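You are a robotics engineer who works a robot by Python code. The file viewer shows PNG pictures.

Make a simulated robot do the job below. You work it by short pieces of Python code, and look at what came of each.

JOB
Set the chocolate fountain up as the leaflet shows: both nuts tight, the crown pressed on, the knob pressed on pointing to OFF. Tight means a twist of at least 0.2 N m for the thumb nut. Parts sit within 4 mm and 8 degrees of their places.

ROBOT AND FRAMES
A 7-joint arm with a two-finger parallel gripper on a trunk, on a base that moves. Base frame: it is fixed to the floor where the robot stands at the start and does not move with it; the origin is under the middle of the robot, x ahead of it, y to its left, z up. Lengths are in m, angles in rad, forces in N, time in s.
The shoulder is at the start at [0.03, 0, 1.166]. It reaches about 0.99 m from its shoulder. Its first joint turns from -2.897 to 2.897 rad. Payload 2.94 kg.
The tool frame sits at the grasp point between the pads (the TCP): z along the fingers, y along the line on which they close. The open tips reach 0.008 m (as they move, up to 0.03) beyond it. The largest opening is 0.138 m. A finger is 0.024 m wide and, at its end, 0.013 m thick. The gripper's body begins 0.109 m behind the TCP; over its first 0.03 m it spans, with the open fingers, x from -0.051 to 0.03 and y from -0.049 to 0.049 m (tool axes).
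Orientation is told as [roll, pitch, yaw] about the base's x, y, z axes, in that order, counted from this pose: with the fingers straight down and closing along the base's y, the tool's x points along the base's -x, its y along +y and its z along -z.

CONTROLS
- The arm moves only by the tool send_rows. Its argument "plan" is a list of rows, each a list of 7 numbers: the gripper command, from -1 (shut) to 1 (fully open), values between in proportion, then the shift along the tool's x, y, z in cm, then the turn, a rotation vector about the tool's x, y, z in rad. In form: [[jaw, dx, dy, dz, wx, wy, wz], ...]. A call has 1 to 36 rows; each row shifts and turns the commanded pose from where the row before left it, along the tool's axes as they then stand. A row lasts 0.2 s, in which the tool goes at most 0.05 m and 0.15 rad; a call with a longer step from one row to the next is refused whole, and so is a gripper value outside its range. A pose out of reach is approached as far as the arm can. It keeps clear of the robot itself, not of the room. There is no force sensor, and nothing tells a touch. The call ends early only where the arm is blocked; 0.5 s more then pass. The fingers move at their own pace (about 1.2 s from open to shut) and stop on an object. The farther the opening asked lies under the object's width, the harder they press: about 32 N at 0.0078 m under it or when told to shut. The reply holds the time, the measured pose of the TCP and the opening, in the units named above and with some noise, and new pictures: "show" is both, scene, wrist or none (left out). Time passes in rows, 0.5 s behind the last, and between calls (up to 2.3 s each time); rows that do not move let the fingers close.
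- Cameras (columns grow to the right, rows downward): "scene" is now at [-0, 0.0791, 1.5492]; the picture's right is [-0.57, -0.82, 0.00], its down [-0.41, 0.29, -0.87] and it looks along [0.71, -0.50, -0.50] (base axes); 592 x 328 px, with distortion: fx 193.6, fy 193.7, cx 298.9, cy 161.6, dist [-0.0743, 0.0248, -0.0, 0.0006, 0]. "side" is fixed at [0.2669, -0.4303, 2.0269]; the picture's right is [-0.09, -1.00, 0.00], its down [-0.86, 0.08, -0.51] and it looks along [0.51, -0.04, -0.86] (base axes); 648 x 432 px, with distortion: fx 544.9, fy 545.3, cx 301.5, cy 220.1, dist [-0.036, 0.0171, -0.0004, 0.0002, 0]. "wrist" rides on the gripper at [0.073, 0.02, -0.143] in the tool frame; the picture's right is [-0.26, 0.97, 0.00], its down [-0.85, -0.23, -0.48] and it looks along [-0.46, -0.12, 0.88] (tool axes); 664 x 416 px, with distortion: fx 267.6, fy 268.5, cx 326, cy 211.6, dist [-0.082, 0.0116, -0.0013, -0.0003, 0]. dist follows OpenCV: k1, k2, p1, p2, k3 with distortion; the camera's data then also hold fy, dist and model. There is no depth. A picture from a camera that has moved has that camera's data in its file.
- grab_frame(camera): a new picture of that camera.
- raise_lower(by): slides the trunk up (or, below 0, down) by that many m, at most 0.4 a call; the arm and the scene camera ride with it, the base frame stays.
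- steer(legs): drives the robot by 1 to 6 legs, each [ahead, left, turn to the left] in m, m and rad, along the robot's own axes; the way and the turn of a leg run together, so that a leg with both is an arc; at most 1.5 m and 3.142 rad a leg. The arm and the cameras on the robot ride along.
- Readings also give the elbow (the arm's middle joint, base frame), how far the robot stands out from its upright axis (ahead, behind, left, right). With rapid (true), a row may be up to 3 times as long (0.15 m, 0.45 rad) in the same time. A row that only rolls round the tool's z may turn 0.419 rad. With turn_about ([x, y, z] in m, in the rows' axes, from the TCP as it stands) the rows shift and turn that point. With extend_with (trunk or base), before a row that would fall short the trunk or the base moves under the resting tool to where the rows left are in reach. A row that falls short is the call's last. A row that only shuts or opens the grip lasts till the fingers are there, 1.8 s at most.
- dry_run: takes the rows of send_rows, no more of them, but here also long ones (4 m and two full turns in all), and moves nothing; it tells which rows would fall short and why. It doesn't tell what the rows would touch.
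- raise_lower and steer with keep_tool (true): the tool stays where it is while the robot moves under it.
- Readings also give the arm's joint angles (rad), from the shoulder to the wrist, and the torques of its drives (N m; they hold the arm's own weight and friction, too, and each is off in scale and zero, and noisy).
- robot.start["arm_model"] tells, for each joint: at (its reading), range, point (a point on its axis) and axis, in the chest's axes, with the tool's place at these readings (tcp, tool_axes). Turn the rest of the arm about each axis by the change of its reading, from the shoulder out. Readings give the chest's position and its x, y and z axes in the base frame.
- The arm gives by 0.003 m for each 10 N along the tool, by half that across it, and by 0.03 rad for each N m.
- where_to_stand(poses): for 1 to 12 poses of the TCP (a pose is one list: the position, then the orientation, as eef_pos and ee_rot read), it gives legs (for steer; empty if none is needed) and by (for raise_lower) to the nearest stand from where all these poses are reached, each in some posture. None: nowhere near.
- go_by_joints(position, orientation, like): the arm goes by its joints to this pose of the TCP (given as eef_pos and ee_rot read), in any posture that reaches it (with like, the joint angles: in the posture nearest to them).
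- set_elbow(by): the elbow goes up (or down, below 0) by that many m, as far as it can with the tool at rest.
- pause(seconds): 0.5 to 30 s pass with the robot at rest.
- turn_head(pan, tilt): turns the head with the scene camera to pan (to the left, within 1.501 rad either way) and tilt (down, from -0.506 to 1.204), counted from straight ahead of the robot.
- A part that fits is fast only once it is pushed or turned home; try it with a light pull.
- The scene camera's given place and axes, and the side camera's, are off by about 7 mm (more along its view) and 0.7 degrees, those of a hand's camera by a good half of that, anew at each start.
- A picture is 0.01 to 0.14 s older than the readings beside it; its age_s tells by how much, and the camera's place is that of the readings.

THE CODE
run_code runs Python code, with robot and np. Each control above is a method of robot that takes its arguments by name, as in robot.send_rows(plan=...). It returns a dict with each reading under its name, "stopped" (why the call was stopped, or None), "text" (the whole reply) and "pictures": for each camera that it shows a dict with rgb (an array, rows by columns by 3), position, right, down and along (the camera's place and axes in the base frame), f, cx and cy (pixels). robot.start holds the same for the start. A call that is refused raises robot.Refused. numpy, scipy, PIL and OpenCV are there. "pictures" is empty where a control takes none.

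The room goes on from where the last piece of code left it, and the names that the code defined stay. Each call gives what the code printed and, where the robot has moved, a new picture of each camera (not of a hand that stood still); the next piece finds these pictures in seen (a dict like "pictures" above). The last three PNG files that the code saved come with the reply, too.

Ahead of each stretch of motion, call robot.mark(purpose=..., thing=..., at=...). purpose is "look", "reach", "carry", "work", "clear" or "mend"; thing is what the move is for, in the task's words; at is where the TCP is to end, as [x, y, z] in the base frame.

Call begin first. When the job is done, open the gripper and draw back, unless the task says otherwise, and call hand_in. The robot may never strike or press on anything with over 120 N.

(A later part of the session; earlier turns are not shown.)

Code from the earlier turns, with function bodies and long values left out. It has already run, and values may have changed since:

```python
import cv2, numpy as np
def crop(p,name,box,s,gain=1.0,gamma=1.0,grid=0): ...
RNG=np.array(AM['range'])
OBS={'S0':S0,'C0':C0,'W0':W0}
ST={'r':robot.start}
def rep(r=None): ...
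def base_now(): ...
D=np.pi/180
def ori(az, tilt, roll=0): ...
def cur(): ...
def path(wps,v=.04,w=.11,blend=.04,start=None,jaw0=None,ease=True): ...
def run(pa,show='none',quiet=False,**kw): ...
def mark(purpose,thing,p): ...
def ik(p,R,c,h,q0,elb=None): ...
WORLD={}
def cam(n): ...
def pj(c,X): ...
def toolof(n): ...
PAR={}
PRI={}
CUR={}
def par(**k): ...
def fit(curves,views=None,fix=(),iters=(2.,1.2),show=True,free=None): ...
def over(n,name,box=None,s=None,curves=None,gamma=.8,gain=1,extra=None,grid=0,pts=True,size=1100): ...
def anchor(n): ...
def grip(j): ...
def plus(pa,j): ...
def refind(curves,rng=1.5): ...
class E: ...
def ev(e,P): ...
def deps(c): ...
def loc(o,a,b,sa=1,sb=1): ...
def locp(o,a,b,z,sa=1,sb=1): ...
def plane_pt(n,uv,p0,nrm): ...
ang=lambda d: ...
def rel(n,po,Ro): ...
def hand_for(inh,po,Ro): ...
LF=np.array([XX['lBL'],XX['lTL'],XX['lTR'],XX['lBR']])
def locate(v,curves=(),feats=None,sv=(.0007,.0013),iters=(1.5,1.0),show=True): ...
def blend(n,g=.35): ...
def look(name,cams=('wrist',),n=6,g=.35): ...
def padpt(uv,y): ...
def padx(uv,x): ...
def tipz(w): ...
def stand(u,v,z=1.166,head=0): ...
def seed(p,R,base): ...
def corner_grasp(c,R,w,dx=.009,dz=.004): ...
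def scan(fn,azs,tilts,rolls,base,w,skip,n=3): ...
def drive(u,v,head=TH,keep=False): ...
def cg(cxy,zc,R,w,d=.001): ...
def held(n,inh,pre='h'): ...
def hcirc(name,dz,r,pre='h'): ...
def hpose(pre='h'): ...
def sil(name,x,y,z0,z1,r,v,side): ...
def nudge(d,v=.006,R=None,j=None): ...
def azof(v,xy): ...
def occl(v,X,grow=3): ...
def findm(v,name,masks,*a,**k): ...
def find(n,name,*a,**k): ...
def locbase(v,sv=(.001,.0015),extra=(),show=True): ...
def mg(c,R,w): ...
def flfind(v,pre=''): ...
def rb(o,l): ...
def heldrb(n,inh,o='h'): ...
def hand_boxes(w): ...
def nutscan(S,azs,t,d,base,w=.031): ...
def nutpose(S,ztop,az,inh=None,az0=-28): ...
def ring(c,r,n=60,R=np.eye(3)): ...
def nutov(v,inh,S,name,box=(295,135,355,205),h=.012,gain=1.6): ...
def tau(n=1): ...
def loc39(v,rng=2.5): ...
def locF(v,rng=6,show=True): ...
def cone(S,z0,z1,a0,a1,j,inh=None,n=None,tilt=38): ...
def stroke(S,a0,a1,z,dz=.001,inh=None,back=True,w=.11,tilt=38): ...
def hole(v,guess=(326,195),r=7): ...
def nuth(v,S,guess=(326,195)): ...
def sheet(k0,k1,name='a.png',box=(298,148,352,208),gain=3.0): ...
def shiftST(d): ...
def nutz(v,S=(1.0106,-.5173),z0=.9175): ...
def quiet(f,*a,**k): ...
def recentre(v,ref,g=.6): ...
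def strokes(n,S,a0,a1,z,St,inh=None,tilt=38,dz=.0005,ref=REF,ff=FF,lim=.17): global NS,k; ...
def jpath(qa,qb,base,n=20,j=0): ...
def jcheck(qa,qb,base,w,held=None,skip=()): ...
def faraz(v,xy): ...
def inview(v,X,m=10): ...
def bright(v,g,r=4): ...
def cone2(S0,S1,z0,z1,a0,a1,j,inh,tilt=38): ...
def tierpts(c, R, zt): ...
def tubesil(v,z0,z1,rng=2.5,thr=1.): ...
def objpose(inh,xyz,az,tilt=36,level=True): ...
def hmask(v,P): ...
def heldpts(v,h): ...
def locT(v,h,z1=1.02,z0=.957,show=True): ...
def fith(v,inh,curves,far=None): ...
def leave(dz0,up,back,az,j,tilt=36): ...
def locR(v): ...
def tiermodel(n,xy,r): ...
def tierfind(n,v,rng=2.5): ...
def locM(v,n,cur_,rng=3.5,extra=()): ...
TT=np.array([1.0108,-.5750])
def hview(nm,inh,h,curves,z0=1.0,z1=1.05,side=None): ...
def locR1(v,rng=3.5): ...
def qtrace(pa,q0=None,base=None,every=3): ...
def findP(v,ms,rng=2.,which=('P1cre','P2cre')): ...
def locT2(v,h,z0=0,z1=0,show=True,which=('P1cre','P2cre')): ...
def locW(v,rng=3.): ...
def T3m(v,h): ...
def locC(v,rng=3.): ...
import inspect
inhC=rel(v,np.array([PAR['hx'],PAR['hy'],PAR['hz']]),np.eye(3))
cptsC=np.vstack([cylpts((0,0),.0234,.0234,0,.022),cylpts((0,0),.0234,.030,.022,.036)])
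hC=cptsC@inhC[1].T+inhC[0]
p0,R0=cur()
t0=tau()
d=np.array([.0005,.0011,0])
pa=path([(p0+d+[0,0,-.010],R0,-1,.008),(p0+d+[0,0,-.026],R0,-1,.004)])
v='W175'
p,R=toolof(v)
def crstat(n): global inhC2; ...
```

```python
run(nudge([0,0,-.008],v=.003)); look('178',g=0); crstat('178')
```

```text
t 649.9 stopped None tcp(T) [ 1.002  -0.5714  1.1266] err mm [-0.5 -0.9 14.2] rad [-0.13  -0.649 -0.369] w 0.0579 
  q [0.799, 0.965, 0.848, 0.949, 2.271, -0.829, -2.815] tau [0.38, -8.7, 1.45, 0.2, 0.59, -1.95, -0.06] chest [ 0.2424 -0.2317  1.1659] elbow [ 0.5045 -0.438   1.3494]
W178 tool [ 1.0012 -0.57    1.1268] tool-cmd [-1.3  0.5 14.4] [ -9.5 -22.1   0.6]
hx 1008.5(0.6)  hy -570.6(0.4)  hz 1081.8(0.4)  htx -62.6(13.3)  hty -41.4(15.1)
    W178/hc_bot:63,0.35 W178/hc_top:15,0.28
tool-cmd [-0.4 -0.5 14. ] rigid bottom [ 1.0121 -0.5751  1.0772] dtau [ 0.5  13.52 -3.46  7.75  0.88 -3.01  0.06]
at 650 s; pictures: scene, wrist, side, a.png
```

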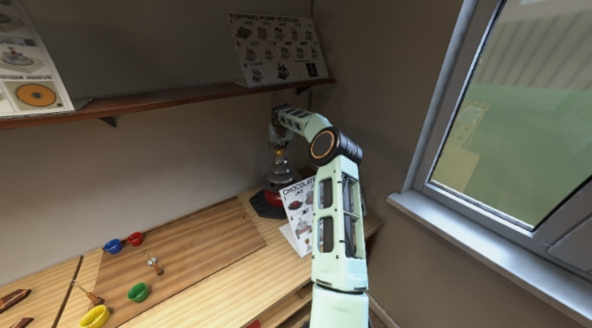

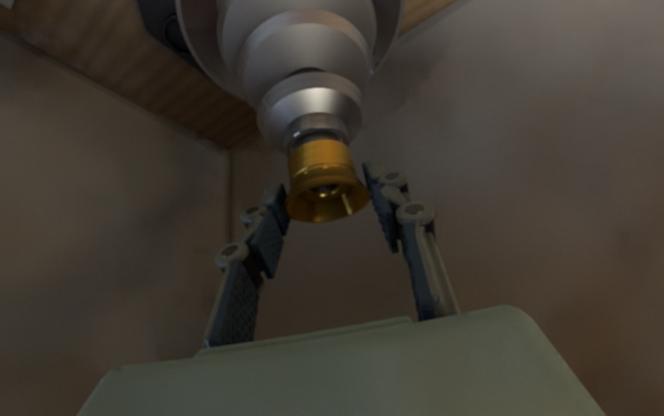

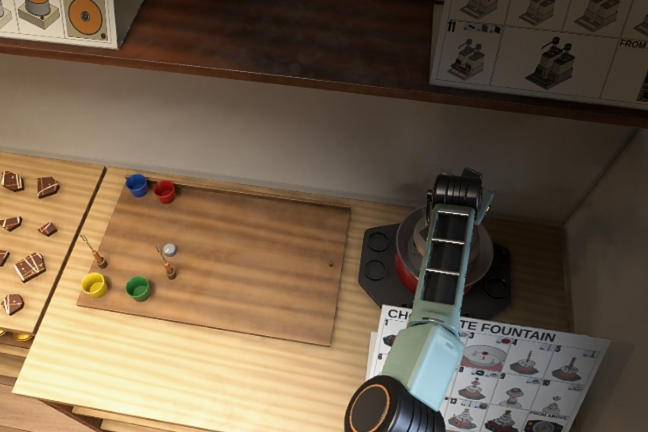

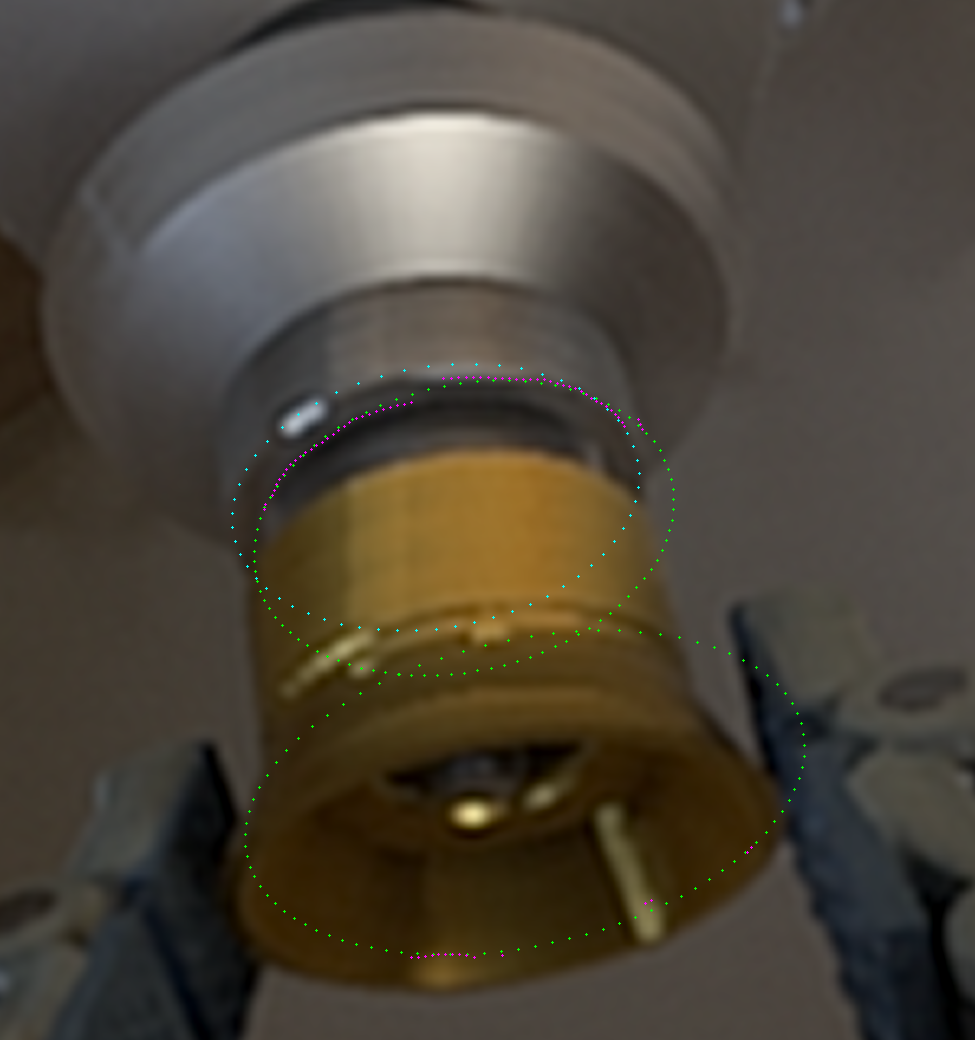

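```python
def crfit(v):
    par(hx=(1.011,.001),hy=(-.5748,.001),hz=(1.086,.004),htx=(0,.02),hty=(0,.02))
    a=faraz(v,TT); find(v,'hc_bot',4,arc=(a+.33,a+.67),thr=4,step=1.); find(v,'hc_top',4,arc=(a-.2,a+.2),thr=2,step=1.)
    fit(['hc_bot','hc_top'],views=[v],free=['hx','hy','hz','htx','hty'])
crfit('W178')
inhC=rel('W178',np.array([PAR['hx'],PAR['hy'],PAR['hz']]),np.eye(3)); hC=cptsC@inhC[1].T+inhC[0]
mark('work','crown',cur()[0]+[0,0,.0185])
run(nudge([0,0,.0185],v=.005)); look('179',g=0)
v='W179'; locT2(v,T3m(v,hC),show=False); crfit(v); p,R=toolof(v)
print('tool-cmd',((p-cur()[0])*1e3).round(1),'rigid bottom',p+R@inhC[0],'dtau',(tau()-t0).round(2))
over(v,'a.png',box=(250,70,400,230),s=6.5,curves=['hc_bot','hc_top'],extra=[ring(np.r_[1.0111,-.575,1.0733],.0234)])
```

```text
hx 1010.8(0.4)  hy -574.6(0.2)  hz 1085.2(0.3)  htx -3.6(7.0)  hty 7.7(7.4)
    W178/hc_bot:66,0.13 W178/hc_top:76,0.23
t 651.1 stopped None tcp(T) [ 1.0021 -0.5715  1.1268] err mm [-0.4 -1.  -4.1] rad [-0.124 -0.622 -0.37 ] w 0.0579 
  q [0.791, 0.974, 0.859, 0.909, 2.281, -0.88, -2.838] tau [0.58, -26.44, 6.56, -10.54, -0.58, 2.13, -0.12] chest [ 0.2441 -0.2323  1.1657] elbow [ 0.5087 -0.4342  1.3498]
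W179 tool [ 1.0033 -0.5697  1.1271] tool-cmd [ 0.8  0.8 -3.8] [1.7 3.3 0.3]
hx 1010.4(0.4)  hy -574.4(0.2)  hz 1085.5(0.3)  htx 1.0(7.2)  hty 9.4(7.7)
    W179/hc_bot:66,0.07 W179/hc_top:76,0.21
tool-cmd [-0.4 -0.6 -4.6] rigid bottom [ 1.0098 -0.5742  1.0849] dtau [ 0.7  -4.22  1.65 -2.99 -0.29  1.07  0.  ]
at 651 s; pictures: scene, wrist, side, a.png
```

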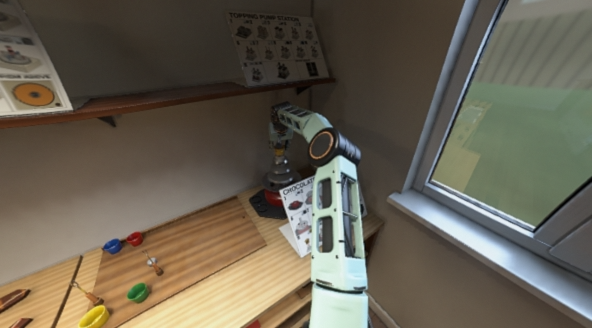

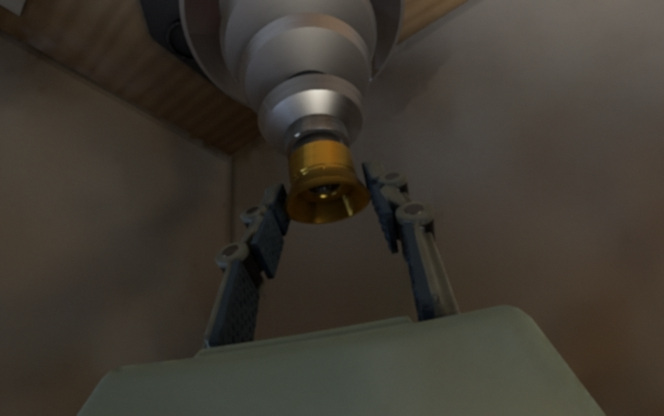

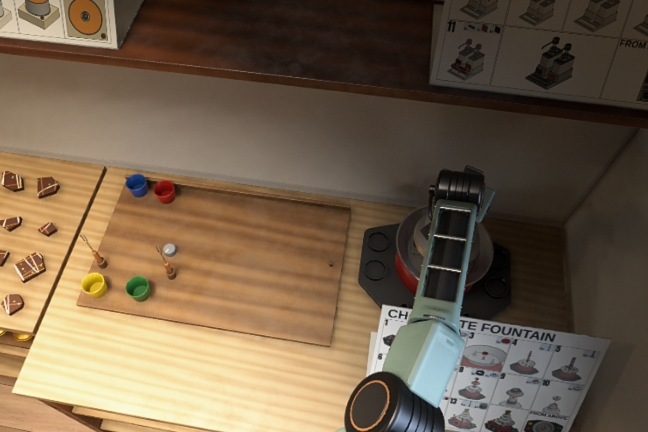

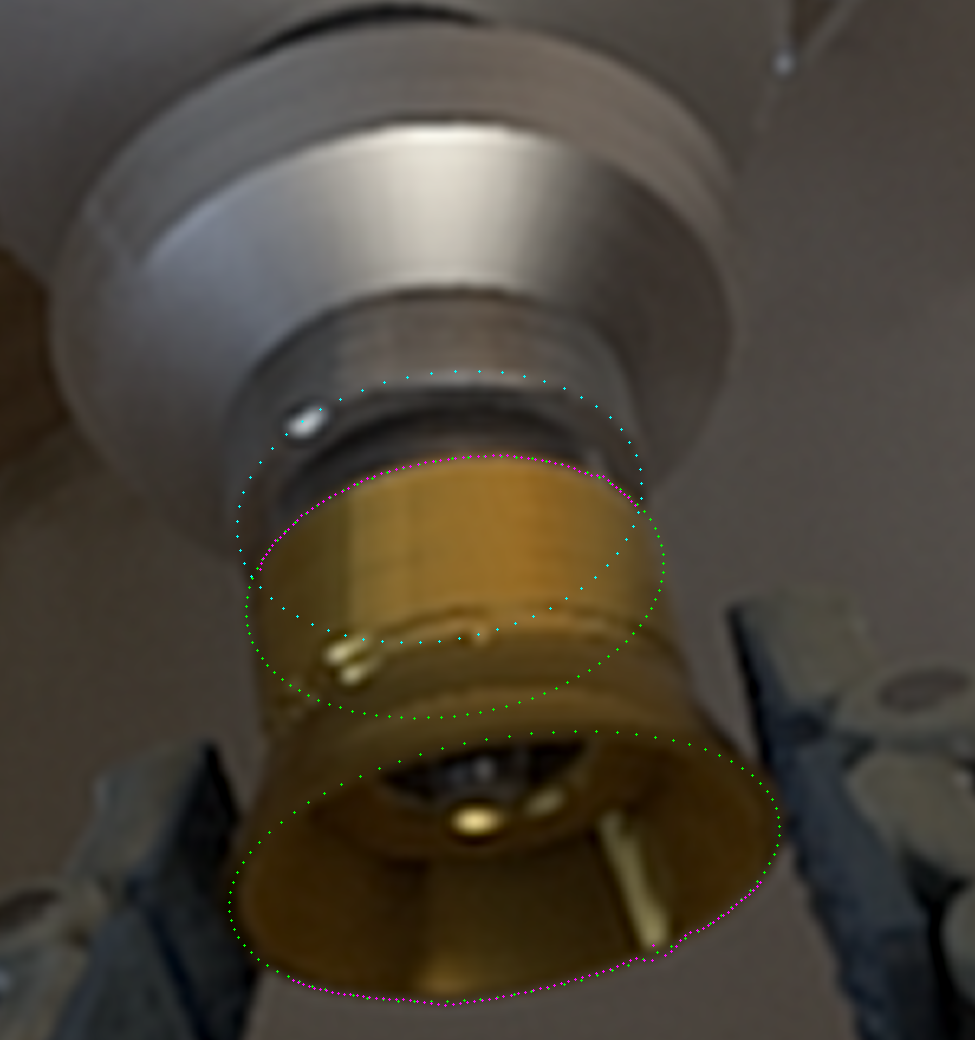

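```python
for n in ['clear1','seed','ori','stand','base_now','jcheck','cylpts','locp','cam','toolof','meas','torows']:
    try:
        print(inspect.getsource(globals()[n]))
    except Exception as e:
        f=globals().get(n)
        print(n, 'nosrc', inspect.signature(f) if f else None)
print(RNG)
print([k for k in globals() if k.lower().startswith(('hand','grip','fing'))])
for k in WORLD: print(k,len(WORLD[k]),WORLD[k].min(0).round(3),WORLD[k].max(0).round(3))
```

```text
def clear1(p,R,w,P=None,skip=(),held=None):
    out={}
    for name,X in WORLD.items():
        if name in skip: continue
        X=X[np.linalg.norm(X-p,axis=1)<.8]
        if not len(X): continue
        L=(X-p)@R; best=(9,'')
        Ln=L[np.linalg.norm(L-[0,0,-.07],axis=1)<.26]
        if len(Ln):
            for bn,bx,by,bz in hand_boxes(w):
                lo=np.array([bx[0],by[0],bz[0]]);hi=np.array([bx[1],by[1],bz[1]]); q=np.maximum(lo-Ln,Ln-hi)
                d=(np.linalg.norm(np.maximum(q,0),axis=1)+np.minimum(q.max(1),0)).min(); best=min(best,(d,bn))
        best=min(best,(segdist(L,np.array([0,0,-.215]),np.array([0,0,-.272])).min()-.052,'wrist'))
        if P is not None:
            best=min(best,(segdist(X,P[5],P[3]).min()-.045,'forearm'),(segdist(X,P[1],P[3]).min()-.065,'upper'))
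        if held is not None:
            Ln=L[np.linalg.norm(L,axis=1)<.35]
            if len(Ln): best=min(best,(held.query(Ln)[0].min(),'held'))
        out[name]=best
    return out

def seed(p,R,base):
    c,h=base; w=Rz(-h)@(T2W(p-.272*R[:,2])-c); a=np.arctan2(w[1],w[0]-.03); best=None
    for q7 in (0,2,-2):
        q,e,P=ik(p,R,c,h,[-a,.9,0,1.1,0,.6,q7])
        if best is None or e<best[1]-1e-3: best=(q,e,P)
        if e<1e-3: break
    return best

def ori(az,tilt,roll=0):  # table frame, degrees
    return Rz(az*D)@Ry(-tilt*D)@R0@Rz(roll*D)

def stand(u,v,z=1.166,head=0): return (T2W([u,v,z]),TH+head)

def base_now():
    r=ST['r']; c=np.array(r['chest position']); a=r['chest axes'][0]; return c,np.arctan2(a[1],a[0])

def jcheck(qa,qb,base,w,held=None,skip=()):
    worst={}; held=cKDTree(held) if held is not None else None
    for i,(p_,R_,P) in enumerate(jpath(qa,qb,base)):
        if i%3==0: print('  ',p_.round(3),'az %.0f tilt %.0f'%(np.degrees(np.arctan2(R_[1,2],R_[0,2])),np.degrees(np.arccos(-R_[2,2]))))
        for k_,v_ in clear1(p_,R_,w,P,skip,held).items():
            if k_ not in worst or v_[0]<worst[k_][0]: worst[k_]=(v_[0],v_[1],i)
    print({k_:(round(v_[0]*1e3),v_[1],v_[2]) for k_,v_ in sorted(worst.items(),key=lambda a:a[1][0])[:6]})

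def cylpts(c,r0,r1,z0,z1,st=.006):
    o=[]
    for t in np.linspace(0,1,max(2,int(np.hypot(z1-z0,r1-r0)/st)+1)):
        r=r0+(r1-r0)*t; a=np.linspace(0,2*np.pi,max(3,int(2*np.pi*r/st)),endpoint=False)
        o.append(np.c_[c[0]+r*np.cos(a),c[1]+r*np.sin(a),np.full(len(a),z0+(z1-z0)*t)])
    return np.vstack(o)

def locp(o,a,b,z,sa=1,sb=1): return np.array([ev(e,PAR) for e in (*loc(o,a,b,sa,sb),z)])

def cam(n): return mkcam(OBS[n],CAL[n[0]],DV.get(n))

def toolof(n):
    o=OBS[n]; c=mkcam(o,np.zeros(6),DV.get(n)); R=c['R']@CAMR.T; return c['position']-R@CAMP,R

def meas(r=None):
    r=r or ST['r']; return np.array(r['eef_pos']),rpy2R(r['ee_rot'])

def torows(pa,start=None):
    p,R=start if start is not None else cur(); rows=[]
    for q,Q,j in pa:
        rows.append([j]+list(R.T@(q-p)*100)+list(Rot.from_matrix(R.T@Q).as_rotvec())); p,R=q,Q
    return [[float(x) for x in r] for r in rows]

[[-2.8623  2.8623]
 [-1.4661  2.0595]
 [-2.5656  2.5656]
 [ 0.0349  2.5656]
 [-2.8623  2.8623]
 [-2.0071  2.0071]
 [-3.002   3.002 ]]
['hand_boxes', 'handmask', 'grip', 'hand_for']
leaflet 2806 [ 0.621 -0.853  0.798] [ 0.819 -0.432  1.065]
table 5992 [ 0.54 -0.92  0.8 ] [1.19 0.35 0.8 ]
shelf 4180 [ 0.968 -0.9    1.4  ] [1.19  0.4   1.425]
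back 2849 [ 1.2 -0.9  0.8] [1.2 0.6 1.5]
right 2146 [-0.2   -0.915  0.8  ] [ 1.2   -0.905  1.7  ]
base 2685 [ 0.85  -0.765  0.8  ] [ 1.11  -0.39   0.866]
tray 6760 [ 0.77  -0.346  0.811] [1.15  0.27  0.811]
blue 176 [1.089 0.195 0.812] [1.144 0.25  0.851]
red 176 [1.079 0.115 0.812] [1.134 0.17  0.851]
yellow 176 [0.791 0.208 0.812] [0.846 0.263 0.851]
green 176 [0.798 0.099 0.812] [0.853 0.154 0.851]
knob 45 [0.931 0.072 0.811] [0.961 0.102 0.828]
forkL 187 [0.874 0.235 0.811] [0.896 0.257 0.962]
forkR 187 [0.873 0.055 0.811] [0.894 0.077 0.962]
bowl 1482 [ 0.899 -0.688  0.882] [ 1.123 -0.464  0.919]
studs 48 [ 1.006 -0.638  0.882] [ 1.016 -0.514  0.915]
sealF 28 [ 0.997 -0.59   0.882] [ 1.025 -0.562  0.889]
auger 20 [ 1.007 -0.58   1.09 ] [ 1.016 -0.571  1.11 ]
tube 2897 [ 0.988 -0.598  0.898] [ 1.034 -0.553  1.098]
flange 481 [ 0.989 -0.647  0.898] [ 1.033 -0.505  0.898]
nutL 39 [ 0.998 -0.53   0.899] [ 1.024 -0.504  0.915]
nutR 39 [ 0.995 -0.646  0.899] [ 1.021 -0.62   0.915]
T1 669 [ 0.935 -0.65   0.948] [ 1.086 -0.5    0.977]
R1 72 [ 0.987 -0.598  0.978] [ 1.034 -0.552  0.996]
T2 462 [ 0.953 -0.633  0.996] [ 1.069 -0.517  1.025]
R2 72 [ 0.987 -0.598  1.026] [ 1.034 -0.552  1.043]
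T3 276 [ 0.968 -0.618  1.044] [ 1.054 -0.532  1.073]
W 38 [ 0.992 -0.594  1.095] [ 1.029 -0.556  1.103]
at 651 s; pictures: none, as the robot has not moved
```

```python
WORLD['crown']=cptsC+[1.0108,-.5747,1.0853]
SE={k:locp('f','sa','sb',.812,a,b) for k,(a,b) in {'LB':(1,1),'LF':(-1,1),'RB':(1,-1),'RF':(-1,-1)}.items()}; print(SE)
print({k:round(float(PAR[k]),4) for k in PAR if k[0] in 'sf' and len(k)<5})
print(CUR['seatLB'],CUR['sockL'])
def cupgrasp(xy,z0,R,dz=.036): # rim zone on the pad's middle
    return np.r_[xy[:2],z0+dz]-R@[0,0,.017]
for s,base in [('RB',stand(.245,-.56)),('RF',stand(.245,-.56))]:
    print(s)
    scan(lambda R:cupgrasp(SE[s],.813,R),[-20,0,20,40,60,80],[10,20,30],[0],base,.066,('table','tray'),n=3)
```

```text
{'LB': array([ 1.0531, -0.4296,  0.812 ]), 'LF': array([ 0.9731, -0.4285,  0.812 ]), 'RB': array([ 1.0491, -0.7237,  0.812 ]), 'RF': array([ 0.9691, -0.7226,  0.812 ])}
{'sx': 1.0273, 'sy': 0.0848, 'sz': 0.8202, 'sr': 0.0138, 'fx': 1.0111, 'fy': -0.5761, 'fa': -0.0134, 'sa': 0.04, 'sb': 0.1471, 'soa': 0.1348, 'sob': 0.0719, 'si': 0.0051, 'sbz': 0.8135, 'spx': 1.0112, 'spy': -0.5746, 'spr': 0.0051, 'sfx': 1.0109, 'sfy': -0.5753, 'shx': 0.985, 'shy': 0.0, 'sha': -0.013, 'shz': 1.408, 'shz0': 1.385, 'stx': 1.0104, 'sty': -0.5749, 'sta': -0.0134, 'stb': 0.058, 'str_': 0.003, 'stz': 0.9145, 's2x': 0.8283, 's2y': -0.1968, 's2z': 0.829, 's2r': 0.0234, 's2b': 0.8117}
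{'t': 'c', 'a': (<E object at 0x7fa566356c10>, <E object at 0x7fa566bdfa80>, 'seatz', 'seatr', 0, 0, 'seatz'), 'frame': None} {'t': 'c', 'a': (<E object at 0x7fa56631f050>, <E object at 0x7fa5660aef50>, 'sockz', 'sockr', 0, 0, 'sockz'), 'frame': None}
RB
roll 0 tilt 10 az -20 r0.624 -26:T1/body -7:T2/body -5:bowl/cam [-0.3  1.3 -0.7  1.2  0.2  0.2  0.8]
roll 0 tilt 10 az 0 r0.597 -8:bowl/link 0:leaflet/forearm 4:T1/body [ 0.   1.1 -0.2  1.3  0.1 -0.1  0.2]
roll 0 tilt 10 az 20 r0.603 -10:leaflet/forearm -7:bowl/link 6:base/tip [ 0.5  1.2  0.4  1.3 -0.1 -0.  -0.4]
roll 0 tilt 10 az 40 r0.640 -16:leaflet/forearm 6:bowl/k2 7:base/tip [ 0.8  1.3  0.8  1.1 -0.1  0.3 -0.9]
roll 0 tilt 10 az 60 r0.699 -20:leaflet/forearm 0:right/wrist 8:base/tip [ 0.7  1.5  0.9  0.6 -0.1  0.9 -1.3]
roll 0 tilt 10 az 80 -- 
roll 0 tilt 20 az -20 r0.602 -34:leaflet/forearm -25:T1/body -17:bowl/body [-0.4  1.4 -0.8  1.3  0.5 -0.   0.8]
roll 0 tilt 20 az 0 r0.575 -38:leaflet/forearm -13:bowl/body 7:flange/link [ 0.1  1.1 -0.1  1.5  0.1 -0.4  0.2]
roll 0 tilt 20 az 20 r0.587 -39:leaflet/forearm 0:bowl/link 7:base/tip [ 0.7  1.3  0.6  1.4 -0.2 -0.2 -0.4]
roll 0 tilt 20 az 40 r0.634 -44:leaflet/forearm 7:base/tip 15:right/upper [ 0.9  1.5  1.   1.1 -0.2  0.3 -1. ]
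roll 0 tilt 20 az 60 r0.704 -39:leaflet/forearm -25:right/wrist 9:base/tip [ 0.7  1.7  1.   0.5 -0.1  0.9 -1.4]
roll 0 tilt 20 az 80 -- 
roll 0 tilt 30 az -20 r0.591 -42:leaflet/forearm -30:bowl/body -13:base/cam [-0.5  1.5 -0.8  1.4  0.8 -0.3  0.6]
roll 0 tilt 30 az 0 r0.564 -41:leaflet/forearm -14:bowl/body -4:base/cam [ 0.2  1.2  0.   1.5  0.1 -0.7  0.1]
roll 0 tilt 30 az 20 r0.581 -41:leaflet/forearm 7:bowl/k2 7:base/tip [ 0.9  1.4  0.8  1.4 -0.5 -0.4 -0.4]
roll 0 tilt 30 az 40 r0.636 -40:leaflet/forearm 0:right/upper 6:base/tip [ 1.   1.7  1.3  1.1 -0.4  0.3 -1.1]
roll 0 tilt 30 az 60 r0.713 -41:right/wrist -40:leaflet/forearm 10:base/tip [ 0.6  1.8  1.2  0.2 -0.1  1.1 -1.5]
roll 0 tilt 30 az 80 -- 
RF
roll 0 tilt 10 az -20 r0.545 -31:leaflet/forearm -6:bowl/link 8:base/tip [-0.4  1.1 -0.7  1.6  0.3 -0.   0.7]
roll 0 tilt 10 az 0 r0.520 -44:leaflet/wrist 0:bowl/link 7:base/tip [ 0.1  1.  -0.1  1.7  0.1 -0.3  0.2]
roll 0 tilt 10 az 20 r0.528 -47:leaflet/wrist 7:base/tip 15:bowl/k2 [ 0.7  1.   0.5  1.7 -0.1 -0.2 -0.4]
roll 0 tilt 10 az 40 r0.568 -42:leaflet/forearm 10:base/tip 14:right/upper [ 1.   1.2  0.8  1.5 -0.2  0.1 -0.9]
roll 0 tilt 10 az 60 r0.628 -36:leaflet/forearm 0:right/wrist 14:base/tip [ 1.   1.4  0.9  1.2 -0.2  0.6 -1.3]
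roll 0 tilt 10 az 80 r0.698 -39:right/wrist -21:leaflet/forearm 14:base/tip [ 0.8  1.6  0.9  0.6 -0.1  1.2 -1.6]
roll 0 tilt 20 az -20 r0.525 -39:leaflet/forearm -7:bowl/link 8:base/k1 [-0.5  1.2 -0.7  1.7  0.5 -0.3  0.6]
roll 0 tilt 20 az 0 r0.500 -46:leaflet/wrist 7:base/tip 7:bowl/k2 [ 0.2  1.  -0.   1.8  0.1 -0.6  0.1]
roll 0 tilt 20 az 20 r0.514 -47:leaflet/wrist 7:base/tip 24:bowl/k1 [ 0.8  1.2  0.6  1.7 -0.3 -0.4 -0.4]
roll 0 tilt 20 az 40 r0.564 -42:leaflet/wrist -26:right/upper 12:base/tip [ 1.1  1.5  1.   1.5 -0.3  0.1 -1. ]
roll 0 tilt 20 az 60 r0.636 -23:right/wrist -13:leaflet/forearm 12:base/tip [ 1.1  1.6  1.1  1.1 -0.2  0.7 -1.4]
roll 0 tilt 20 az 80 -- 
roll 0 tilt 30 az -20 r0.516 -42:leaflet/forearm 0:bowl/link 6:base/k1 [-0.4  1.2 -0.6  1.7  0.7 -0.6  0.5]
roll 0 tilt 30 az 0 r0.491 -47:leaflet/wrist 6:base/tip 16:bowl/k2 [ 0.3  1.1  0.1  1.8  0.  -0.9  0.1]
roll 0 tilt 30 az 20 r0.511 -45:leaflet/wrist 4:right/upper 7:base/tip [ 1.   1.3  0.7  1.7 -0.5 -0.5 -0.4]
roll 0 tilt 30 az 40 r0.569 -44:right/upper -38:leaflet/wrist 11:base/tip [ 1.3  1.7  1.2  1.5 -0.5  0.2 -1. ]
roll 0 tilt 30 az 60 r0.649 -46:right/wrist 4:leaflet/forearm 11:base/tip [ 1.1  1.7  1.2  1.  -0.2  0.8 -1.5]
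roll 0 tilt 30 az 80 --
at 651 s; pictures: none, as the robot has not moved
```

```python
c,h=base_now(); q,e,P=ik(*cur(),c,h,np.array(ST['r']['joint angles'])); print(P,cur()[0])
print(robot.start['arm_model'])
print({k:v for k,v in robot.start.items() if k not in ('pictures','arm_model')})
```

```text
[[ 0.2741 -0.2325  1.0257]
 [ 0.2741 -0.2325  1.1657]
 [ 0.3366 -0.296   1.2266]
 [ 0.5098 -0.4352  1.3505]
 [ 0.6189 -0.4736  1.3684]
 [ 0.8535 -0.5094  1.3501]
 [ 0.8918 -0.5251  1.2937]] [ 1.0025 -0.5705  1.1309]
{'at': [-0.37123, -0.57997, -1.18543, 2.12302, -0.55467, 1.30411, -0.58538], 'range': [[-2.86234, 2.86234], [-1.46608, 2.05949], [-2.56563, 2.56563], [0.03491, 2.56563], [-2.86234, 2.86234], [-2.00713, 2.00713], [-3.00197, 3.00197]], 'point': [[0.03, 0.0, -0.14], [0.03, 0.0, 0.0], [-0.0251, -0.0215, 0.0903], [-0.1323, -0.0972, 0.3082], [-0.0459, -0.1762, 0.3067], [0.1453, -0.3033, 0.2441], [0.1453, -0.3033, 0.1741]], 'axis': [[0.0, 0.0, -1.0], [-0.3627, 0.9319, 0.0], [-0.5107, -0.1988, 0.8365], [0.586, 0.6315, 0.5078], [0.8035, -0.5338, -0.2634], [0.5533, 0.833, -0.0004], [0.0, -0.0004, -1.0]], 'slides': [False, False, False, False, False, False, False], 'tcp': [0.1453, -0.3034, -0.0279], 'tool_axes': [[-1.0, 0.0009, 0.0], [0.0009, 1.0, -0.0004], [0.0, -0.0004, -1.0]]}
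{'stopped': None, 'text': 't: 0.0\neef_pos: [0.1443, -0.3025, 1.1383]\nee_rot: [-0.001, 0.001, -0.003]\nwidth: 0.1379\njoint angles: [-0.372, -0.579, -1.185, 2.122, -0.555, 1.304, -0.585]\njoint torques: [0.46, 5.55, 4.67, -7.03, 0.02, 0.04, -0.08]\nelbow: [-0.1326, -0.0951, 1.4762]\ntrunk travel left (down, up): [-0.387, 0.067]\nrobot x, y, heading: [-0.0031, -0.0059, 0.002]\nstands out: [0.283, 0.283, 0.283, 0.396]\nchest position: [0.0003, 0.0007, 1.1662]\nchest axes: [[1.0, 0.0, 0.0], [0.0, 1.0, 0.0], [0.0, 0.0, 1.0]]\nhead pan, tilt: [-0.609, 0.522]', 't': 0.0, 'eef_pos': [0.1443, -0.3025, 1.1383], 'ee_rot': [-0.001, 0.001, -0.003], 'width': 0.1379, 'joint angles': [-0.372, -0.579, -1.185, 2.122, -0.555, 1.304, -0.585], 'joint torques': [0.46, 5.55, 4.67, -7.03, 0.02, 0.04, -0.08], 'elbow': [-0.1326, -0.0951, 1.4762], 'trunk travel left (down, up)': [-0.387, 0.067], 'robot x, y, heading': [-0.0031, -0.0059, 0.002], 'stands out': [0.283, 0.283, 0.283, 0.396], 'chest position': [0.0003, 0.0007, 1.1662], 'chest axes': [[1.0, 0.0, 0.0], [0.0, 1.0, 0.0], [0.0, 0.0, 1.0]], 'head pan, tilt': [-0.609, 0.522]}
at 651 s; pictures: none, as the robot has not moved
```

```python
R0=np.diag([-1.,1,-1]); rep(); print(ori(-22,36,0),cur()[1],D)
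for s,base in [('RB',stand(.245,-.56,1.2)),('RF',stand(.245,-.56,1.2))]:
    print(s)
    scan(lambda R:cupgrasp(SE[s],.813,R),[-20,0,20,40,60],[10,20,30],[0],base,.066,('table','tray'),n=3)
```

```text
t 651.1 stopped None tcp(T) [ 1.0021 -0.5715  1.1268] err mm [-0.4 -1.  -4.1] rad [ 0.001  0.002 -0.   ] w 0.0579 
  q [0.791, 0.974, 0.859, 0.909, 2.281, -0.88, -2.838] tau [0.58, -26.44, 6.56, -10.54, -0.58, 2.13, -0.12] chest [ 0.2441 -0.2323  1.1657] elbow [ 0.5087 -0.4342  1.3498]
[[-0.7501  0.3746  0.545 ]
 [ 0.3031  0.9272 -0.2202]
 [-0.5878  0.     -0.809 ]] [[-0.7479  0.3748  0.5479]
 [ 0.3     0.9271 -0.2247]
 [-0.5922 -0.0037 -0.8058]] 0.017453292519943295
RB
roll 0 tilt 10 az -20 -- 
roll 0 tilt 10 az 0 -- 
roll 0 tilt 10 az 20 -- 
roll 0 tilt 10 az 40 -- 
roll 0 tilt 10 az 60 -- 
roll 0 tilt 20 az -20 r0.698 -7:bowl/k2 2:T1/body 11:base/tip [ 0.2  1.4 -0.1  0.6  0.   0.8  0.2]
roll 0 tilt 20 az 0 r0.699 -7:bowl/link 7:base/tip 24:flange/link [ 0.3  1.4  0.1  0.6 -0.   0.8 -0.3]
roll 0 tilt 20 az 20 r0.713 -5:bowl/link 7:base/tip 29:flange/k1 [ 0.3  1.6  0.3  0.2 -0.1  1.1 -0.7]
roll 0 tilt 20 az 40 -- 
roll 0 tilt 20 az 60 -- 
roll 0 tilt 30 az -20 r0.656 -5:bowl/link 1:T1/body 10:base/tip [ 0.1  1.2 -0.1  1.   0.   0.4  0.2]
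roll 0 tilt 30 az 0 r0.658 -8:bowl/link 7:base/tip 24:flange/link [ 0.3  1.2  0.2  1.  -0.   0.4 -0.3]
roll 0 tilt 30 az 20 r0.680 -3:bowl/link 7:base/tip 32:flange/k1 [ 0.5  1.4  0.4  0.8 -0.1  0.6 -0.8]
roll 0 tilt 30 az 40 -- 
roll 0 tilt 30 az 60 -- 
RF
roll 0 tilt 10 az -20 r0.666 -8:bowl/link 8:base/tip 27:flange/link [ 0.2  1.2 -0.   0.9  0.   0.8  0.1]
roll 0 tilt 10 az 0 r0.667 -6:bowl/k2 6:base/tip 29:flange/k1 [ 0.3  1.2  0.1  0.9 -0.   0.8 -0.2]
roll 0 tilt 10 az 20 r0.675 0:bowl/k2 10:base/tip 39:flange/k1 [ 0.4  1.3  0.2  0.9 -0.1  0.9 -0.6]
roll 0 tilt 10 az 40 r0.687 15:bowl/k2 20:base/tip 45:T1/body [ 0.4  1.3  0.3  0.7 -0.2  1.  -0.9]
roll 0 tilt 10 az 60 r0.703 20:base/tip 32:bowl/k2 51:T1/body [ 0.4  1.4  0.4  0.5 -0.2  1.2 -1.3]
roll 0 tilt 20 az -20 r0.620 -8:bowl/link 8:base/tip 27:flange/link [ 0.2  1.1 -0.1  1.2  0.   0.5  0.1]
roll 0 tilt 20 az 0 r0.622 -2:bowl/link 6:base/tip 31:flange/k1 [ 0.3  1.1  0.1  1.2 -0.   0.5 -0.3]
roll 0 tilt 20 az 20 r0.637 9:base/tip 9:bowl/k2 45:flange/k1 [ 0.5  1.2  0.3  1.1 -0.1  0.6 -0.7]
roll 0 tilt 20 az 40 r0.663 19:base/tip 26:bowl/k2 59:leaflet/forearm [ 0.5  1.3  0.5  0.9 -0.2  0.8 -1. ]
roll 0 tilt 20 az 60 r0.695 19:base/tip 43:bowl/k2 53:right/wrist [ 0.5  1.4  0.5  0.6 -0.2  1.1 -1.4]
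roll 0 tilt 30 az -20 r0.579 -6:bowl/link 8:base/tip 15:leaflet/wrist [ 0.1  1.  -0.1  1.4  0.   0.1  0.2]
roll 0 tilt 30 az 0 r0.582 3:bowl/k2 6:base/tip 8:leaflet/wrist [ 0.4  1.1  0.2  1.4 -0.   0.2 -0.3]
roll 0 tilt 30 az 20 r0.606 8:base/tip 16:leaflet/wrist 19:bowl/k2 [ 0.6  1.2  0.5  1.3 -0.1  0.4 -0.8]
roll 0 tilt 30 az 40 r0.645 18:base/tip 27:leaflet/forearm 36:bowl/k2 [ 0.7  1.3  0.6  1.1 -0.2  0.7 -1.2]
roll 0 tilt 30 az 60 r0.692 13:right/wrist 18:base/tip 29:leaflet/forearm [ 0.6  1.5  0.7  0.7 -0.2  1.1 -1.5]
at 651 s; pictures: none, as the robot has not moved
```

```python
import os,glob
print(sorted(glob.glob('*.png')))
print([k for k in OBS if k[0]!='W'])
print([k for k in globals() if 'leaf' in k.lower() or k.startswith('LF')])
L=WORLD['leaflet']; cL=np.array([.66,-.64,.86])
res=[]
for k in OBS:
    c=cam(k); d=cL-c['position']; dist=np.linalg.norm(d); l=d@c['R']
    if l[2]>0:
        uv=pj(c,cL); H,W_=OBS[k]['rgb'].shape[:2]
        if 0<uv[0]<W_ and 0<uv[1]<H and c['position'][0]<.66 and np.hypot(l[0],l[1])<1.6*l[2]: res.append((OBS[k]['f']/dist,k,uv.round()))
print(sorted(res,key=lambda a:-a[0])[:12])
```

```text
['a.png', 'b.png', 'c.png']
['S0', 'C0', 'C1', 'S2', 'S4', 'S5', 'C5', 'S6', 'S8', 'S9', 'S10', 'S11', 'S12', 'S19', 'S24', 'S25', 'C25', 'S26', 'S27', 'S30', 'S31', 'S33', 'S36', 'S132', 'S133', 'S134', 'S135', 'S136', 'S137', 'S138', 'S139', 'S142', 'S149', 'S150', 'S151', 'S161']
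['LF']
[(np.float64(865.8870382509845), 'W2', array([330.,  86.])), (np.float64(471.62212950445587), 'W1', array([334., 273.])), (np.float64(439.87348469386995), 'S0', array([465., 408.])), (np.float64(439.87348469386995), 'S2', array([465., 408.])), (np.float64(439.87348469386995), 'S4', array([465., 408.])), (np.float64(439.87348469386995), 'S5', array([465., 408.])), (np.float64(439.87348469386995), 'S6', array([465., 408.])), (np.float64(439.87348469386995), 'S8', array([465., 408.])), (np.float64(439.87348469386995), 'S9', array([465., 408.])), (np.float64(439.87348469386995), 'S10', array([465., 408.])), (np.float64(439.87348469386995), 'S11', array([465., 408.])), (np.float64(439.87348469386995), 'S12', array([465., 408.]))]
at 651 s; pictures: none, as the robot has not moved
```

```python
print(type(LF), getattr(LF,'shape',None), LF if not hasattr(LF,'shape') or LF.size<30 else '')
crop(OBS['W2'],'a.png',(0,0,664,416),2.2,gamma=.8)
crop(OBS['W3'],'b.png',(0,0,664,416),2.2,gamma=.8) if 'W3' in OBS else None
```

```text
<class 'numpy.ndarray'> (4, 3) [[ 0.6271 -0.4325  0.8029]
 [ 0.779  -0.4342  1.0645]
 [ 0.7709 -0.8535  1.0645]
 [ 0.6208 -0.8508  0.803 ]]
at 651 s; pictures: a.png, b.png
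```

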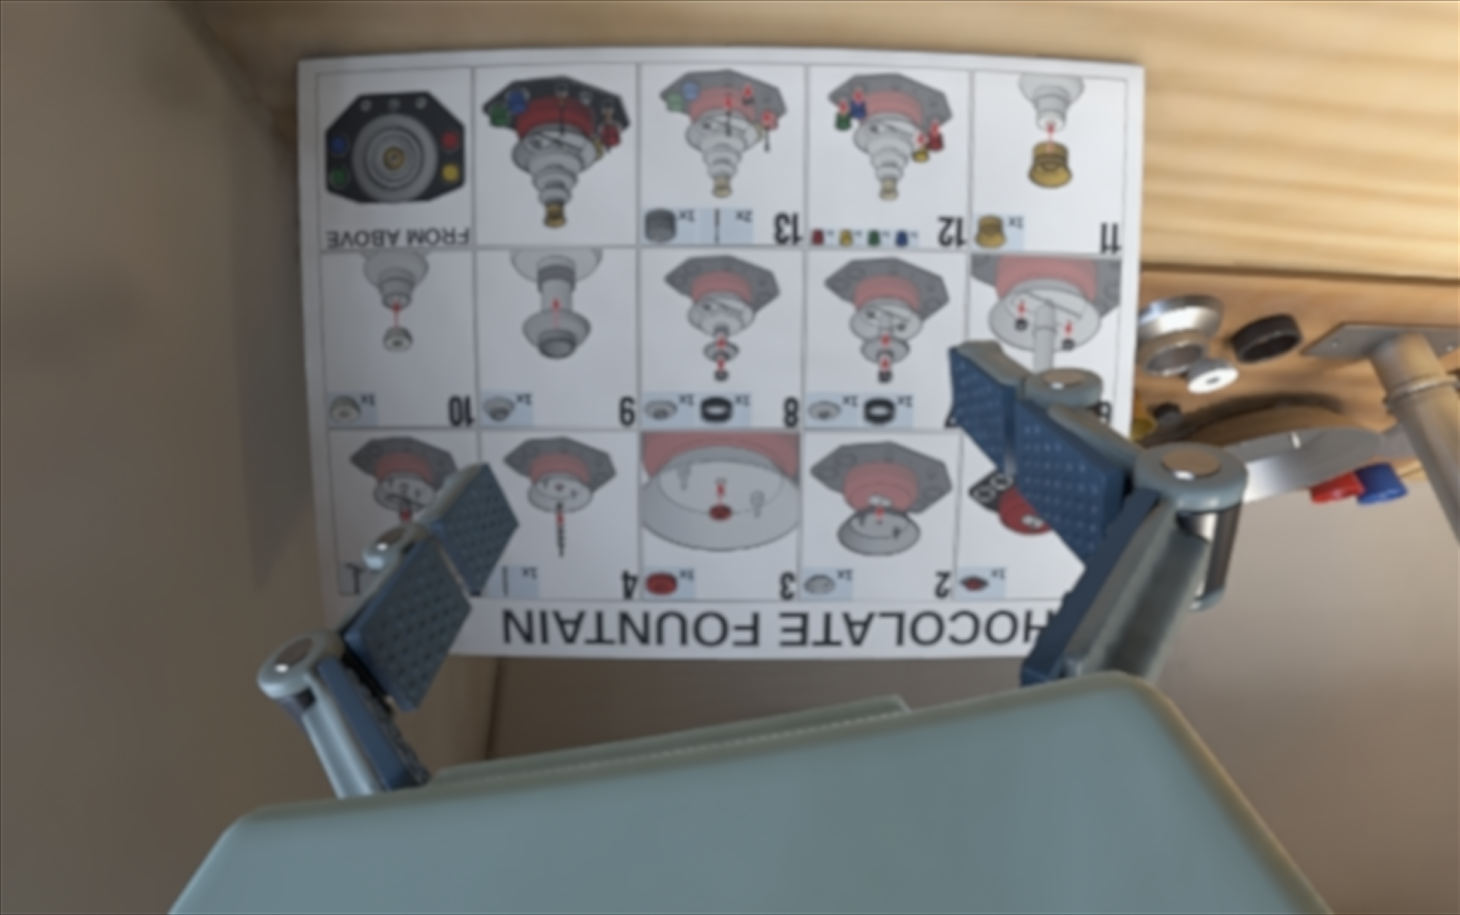

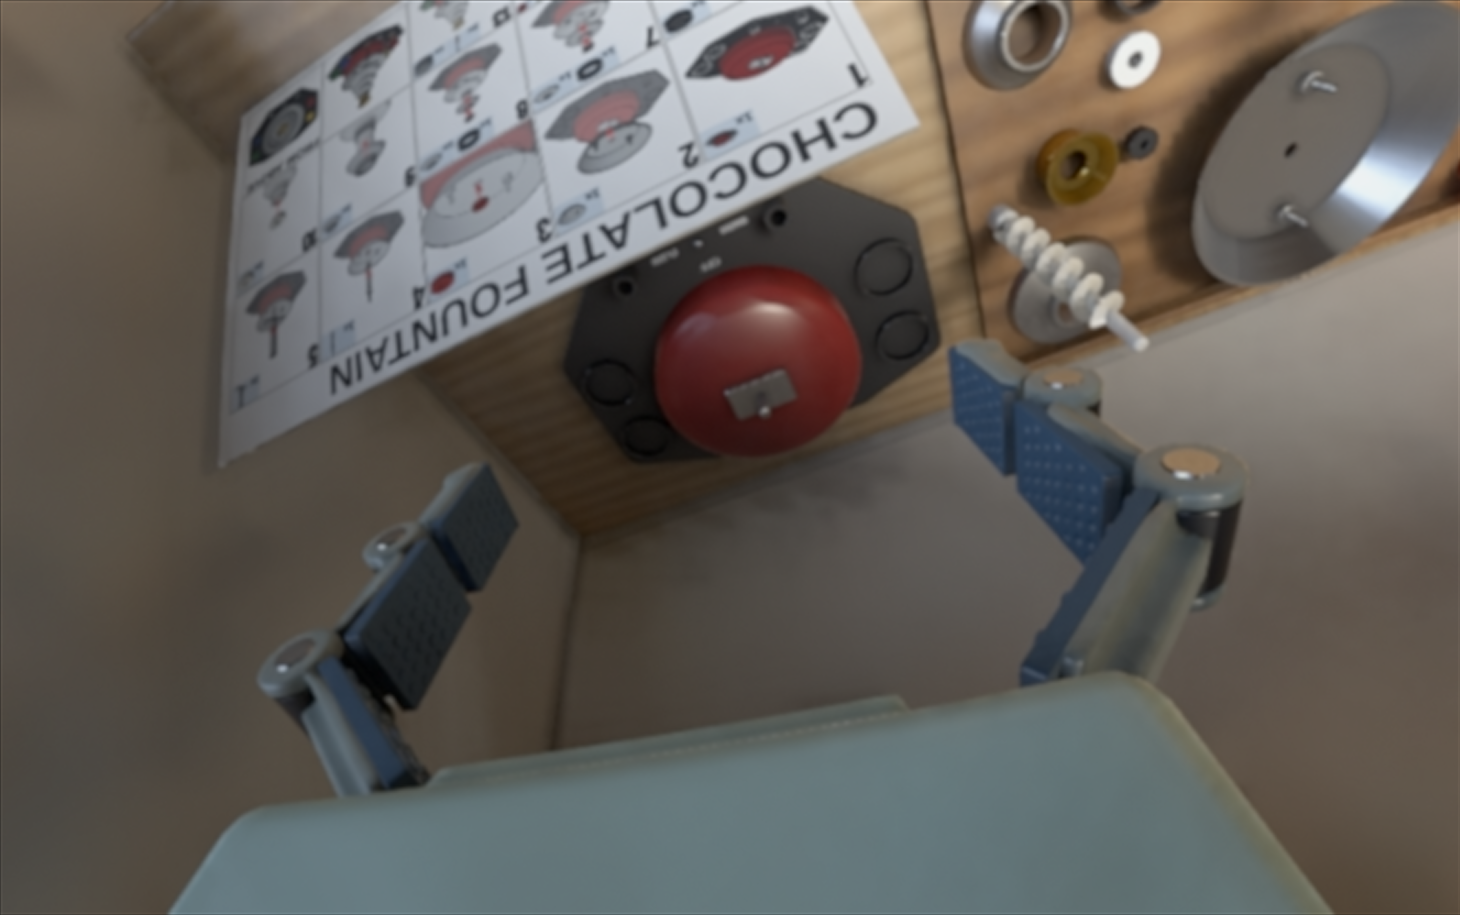

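```python
def cupgrasp(xy,z0,R,dz=.038,d=.018): return np.r_[xy[:2],z0+dz]-R@[0,0,d]
for v_ in (-.58,-.5):
  base=stand(.245,v_,1.22); print('RB',v_)
  scan(lambda R:cupgrasp(SE['RB'],.813,R),[20,28,36,44],[34,40,46],[0],base,.064,('table','tray'),n=3)
base=stand(.245,-.45,1.22); print('RF')
scan(lambda R:cupgrasp(SE['RF'],.813,R),[25,35,45],[26,30,34],[0],base,.064,('table','tray'),n=3)
```

```text
RB -0.58
roll 0 tilt 34 az 20 r0.665 -1:bowl/link 8:base/tip 33:flange/k1 [ 0.5  1.4  0.5  0.9 -0.1  0.5 -0.8]
roll 0 tilt 34 az 28 r0.680 3:bowl/k2 7:base/tip 36:leaflet/forearm [ 0.5  1.4  0.6  0.8 -0.1  0.6 -1. ]
roll 0 tilt 34 az 36 r0.698 7:base/tip 10:bowl/k2 31:leaflet/forearm [ 0.5  1.5  0.6  0.6 -0.1  0.8 -1.1]
roll 0 tilt 34 az 44 -- 
roll 0 tilt 40 az 20 r0.651 1:bowl/link 8:base/tip 15:leaflet/forearm [ 0.6  1.4  0.6  1.  -0.1  0.3 -0.9]
roll 0 tilt 40 az 28 r0.668 8:base/tip 8:bowl/k2 14:leaflet/forearm [ 0.7  1.5  0.7  0.9 -0.2  0.5 -1. ]
roll 0 tilt 40 az 36 r0.689 8:base/tip 12:leaflet/forearm 15:bowl/k2 [ 0.6  1.5  0.8  0.7 -0.1  0.7 -1.2]
roll 0 tilt 40 az 44 r0.711 2:leaflet/forearm 8:right/wrist 9:base/tip [ 0.5  1.7  0.8  0.4 -0.1  1.  -1.4]
roll 0 tilt 46 az 20 r0.639 -12:leaflet/forearm 6:bowl/k2 8:base/tip [ 0.7  1.4  0.8  1.1 -0.2  0.2 -0.9]
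roll 0 tilt 46 az 28 r0.659 -12:leaflet/forearm 8:base/tip 14:bowl/k2 [ 0.8  1.5  0.9  1.  -0.2  0.4 -1.1]
roll 0 tilt 46 az 36 r0.682 -12:leaflet/forearm 8:base/tip 14:right/wrist [ 0.7  1.6  0.9  0.8 -0.2  0.6 -1.3]
roll 0 tilt 46 az 44 r0.708 -15:leaflet/forearm -7:right/wrist 10:base/tip [ 0.6  1.7  0.9  0.4 -0.2  0.9 -1.5]
RB -0.5
roll 0 tilt 34 az 20 r0.694 -1:bowl/link 8:base/tip 27:leaflet/forearm [ 0.6  1.5  0.5  0.7 -0.1  0.7 -0.9]
roll 0 tilt 34 az 28 r0.710 3:bowl/k2 7:base/tip 16:leaflet/forearm [ 0.6  1.6  0.6  0.4 -0.1  0.9 -1.1]
roll 0 tilt 34 az 36 -- 
roll 0 tilt 34 az 44 -- 
roll 0 tilt 40 az 20 r0.680 1:bowl/link 7:leaflet/forearm 8:base/tip [ 0.7  1.5  0.7  0.8 -0.1  0.5 -1. ]
roll 0 tilt 40 az 28 r0.700 3:leaflet/forearm 8:base/tip 8:bowl/k2 [ 0.7  1.6  0.7  0.6 -0.1  0.7 -1.2]
roll 0 tilt 40 az 36 -- 
roll 0 tilt 40 az 44 -- 
roll 0 tilt 46 az 20 r0.670 -19:leaflet/forearm 6:bowl/k2 8:base/tip [ 0.8  1.5  0.8  0.9 -0.2  0.4 -1.1]
roll 0 tilt 46 az 28 r0.692 -20:leaflet/forearm 8:base/tip 14:bowl/k2 [ 0.8  1.6  0.9  0.7 -0.2  0.6 -1.3]
roll 0 tilt 46 az 36 -- 
roll 0 tilt 46 az 44 -- 
RF
roll 0 tilt 26 az 25 r0.673 12:base/tip 19:bowl/k2 33:leaflet/forearm [ 0.7  1.4  0.5  0.9 -0.1  0.7 -1. ]
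roll 0 tilt 26 az 35 r0.692 17:base/tip 27:bowl/k2 33:leaflet/forearm [ 0.7  1.4  0.6  0.7 -0.2  0.9 -1.2]
roll 0 tilt 26 az 45 r0.713 21:base/tip 23:leaflet/forearm 36:bowl/k2 [ 0.6  1.6  0.6  0.3 -0.2  1.2 -1.4]
roll 0 tilt 30 az 25 r0.665 12:base/tip 18:leaflet/forearm 23:bowl/k2 [ 0.8  1.4  0.6  0.9 -0.1  0.7 -1.1]
roll 0 tilt 30 az 35 r0.687 17:base/tip 20:leaflet/forearm 31:bowl/k2 [ 0.8  1.4  0.6  0.7 -0.2  0.8 -1.2]
roll 0 tilt 30 az 45 r0.710 16:leaflet/forearm 20:base/tip 36:right/wrist [ 0.7  1.6  0.7  0.4 -0.2  1.1 -1.4]
roll 0 tilt 34 az 25 r0.657 2:leaflet/forearm 12:base/tip 26:bowl/k2 [ 0.9  1.4  0.7  1.  -0.2  0.6 -1.1]
roll 0 tilt 34 az 35 r0.682 5:leaflet/forearm 17:base/tip 36:bowl/k2 [ 0.8  1.5  0.7  0.8 -0.2  0.8 -1.3]
roll 0 tilt 34 az 45 r0.709 4:leaflet/forearm 20:base/tip 23:right/wrist [ 0.7  1.6  0.7  0.4 -0.2  1.1 -1.5]
at 651 s; pictures: none, as the robot has not moved
```

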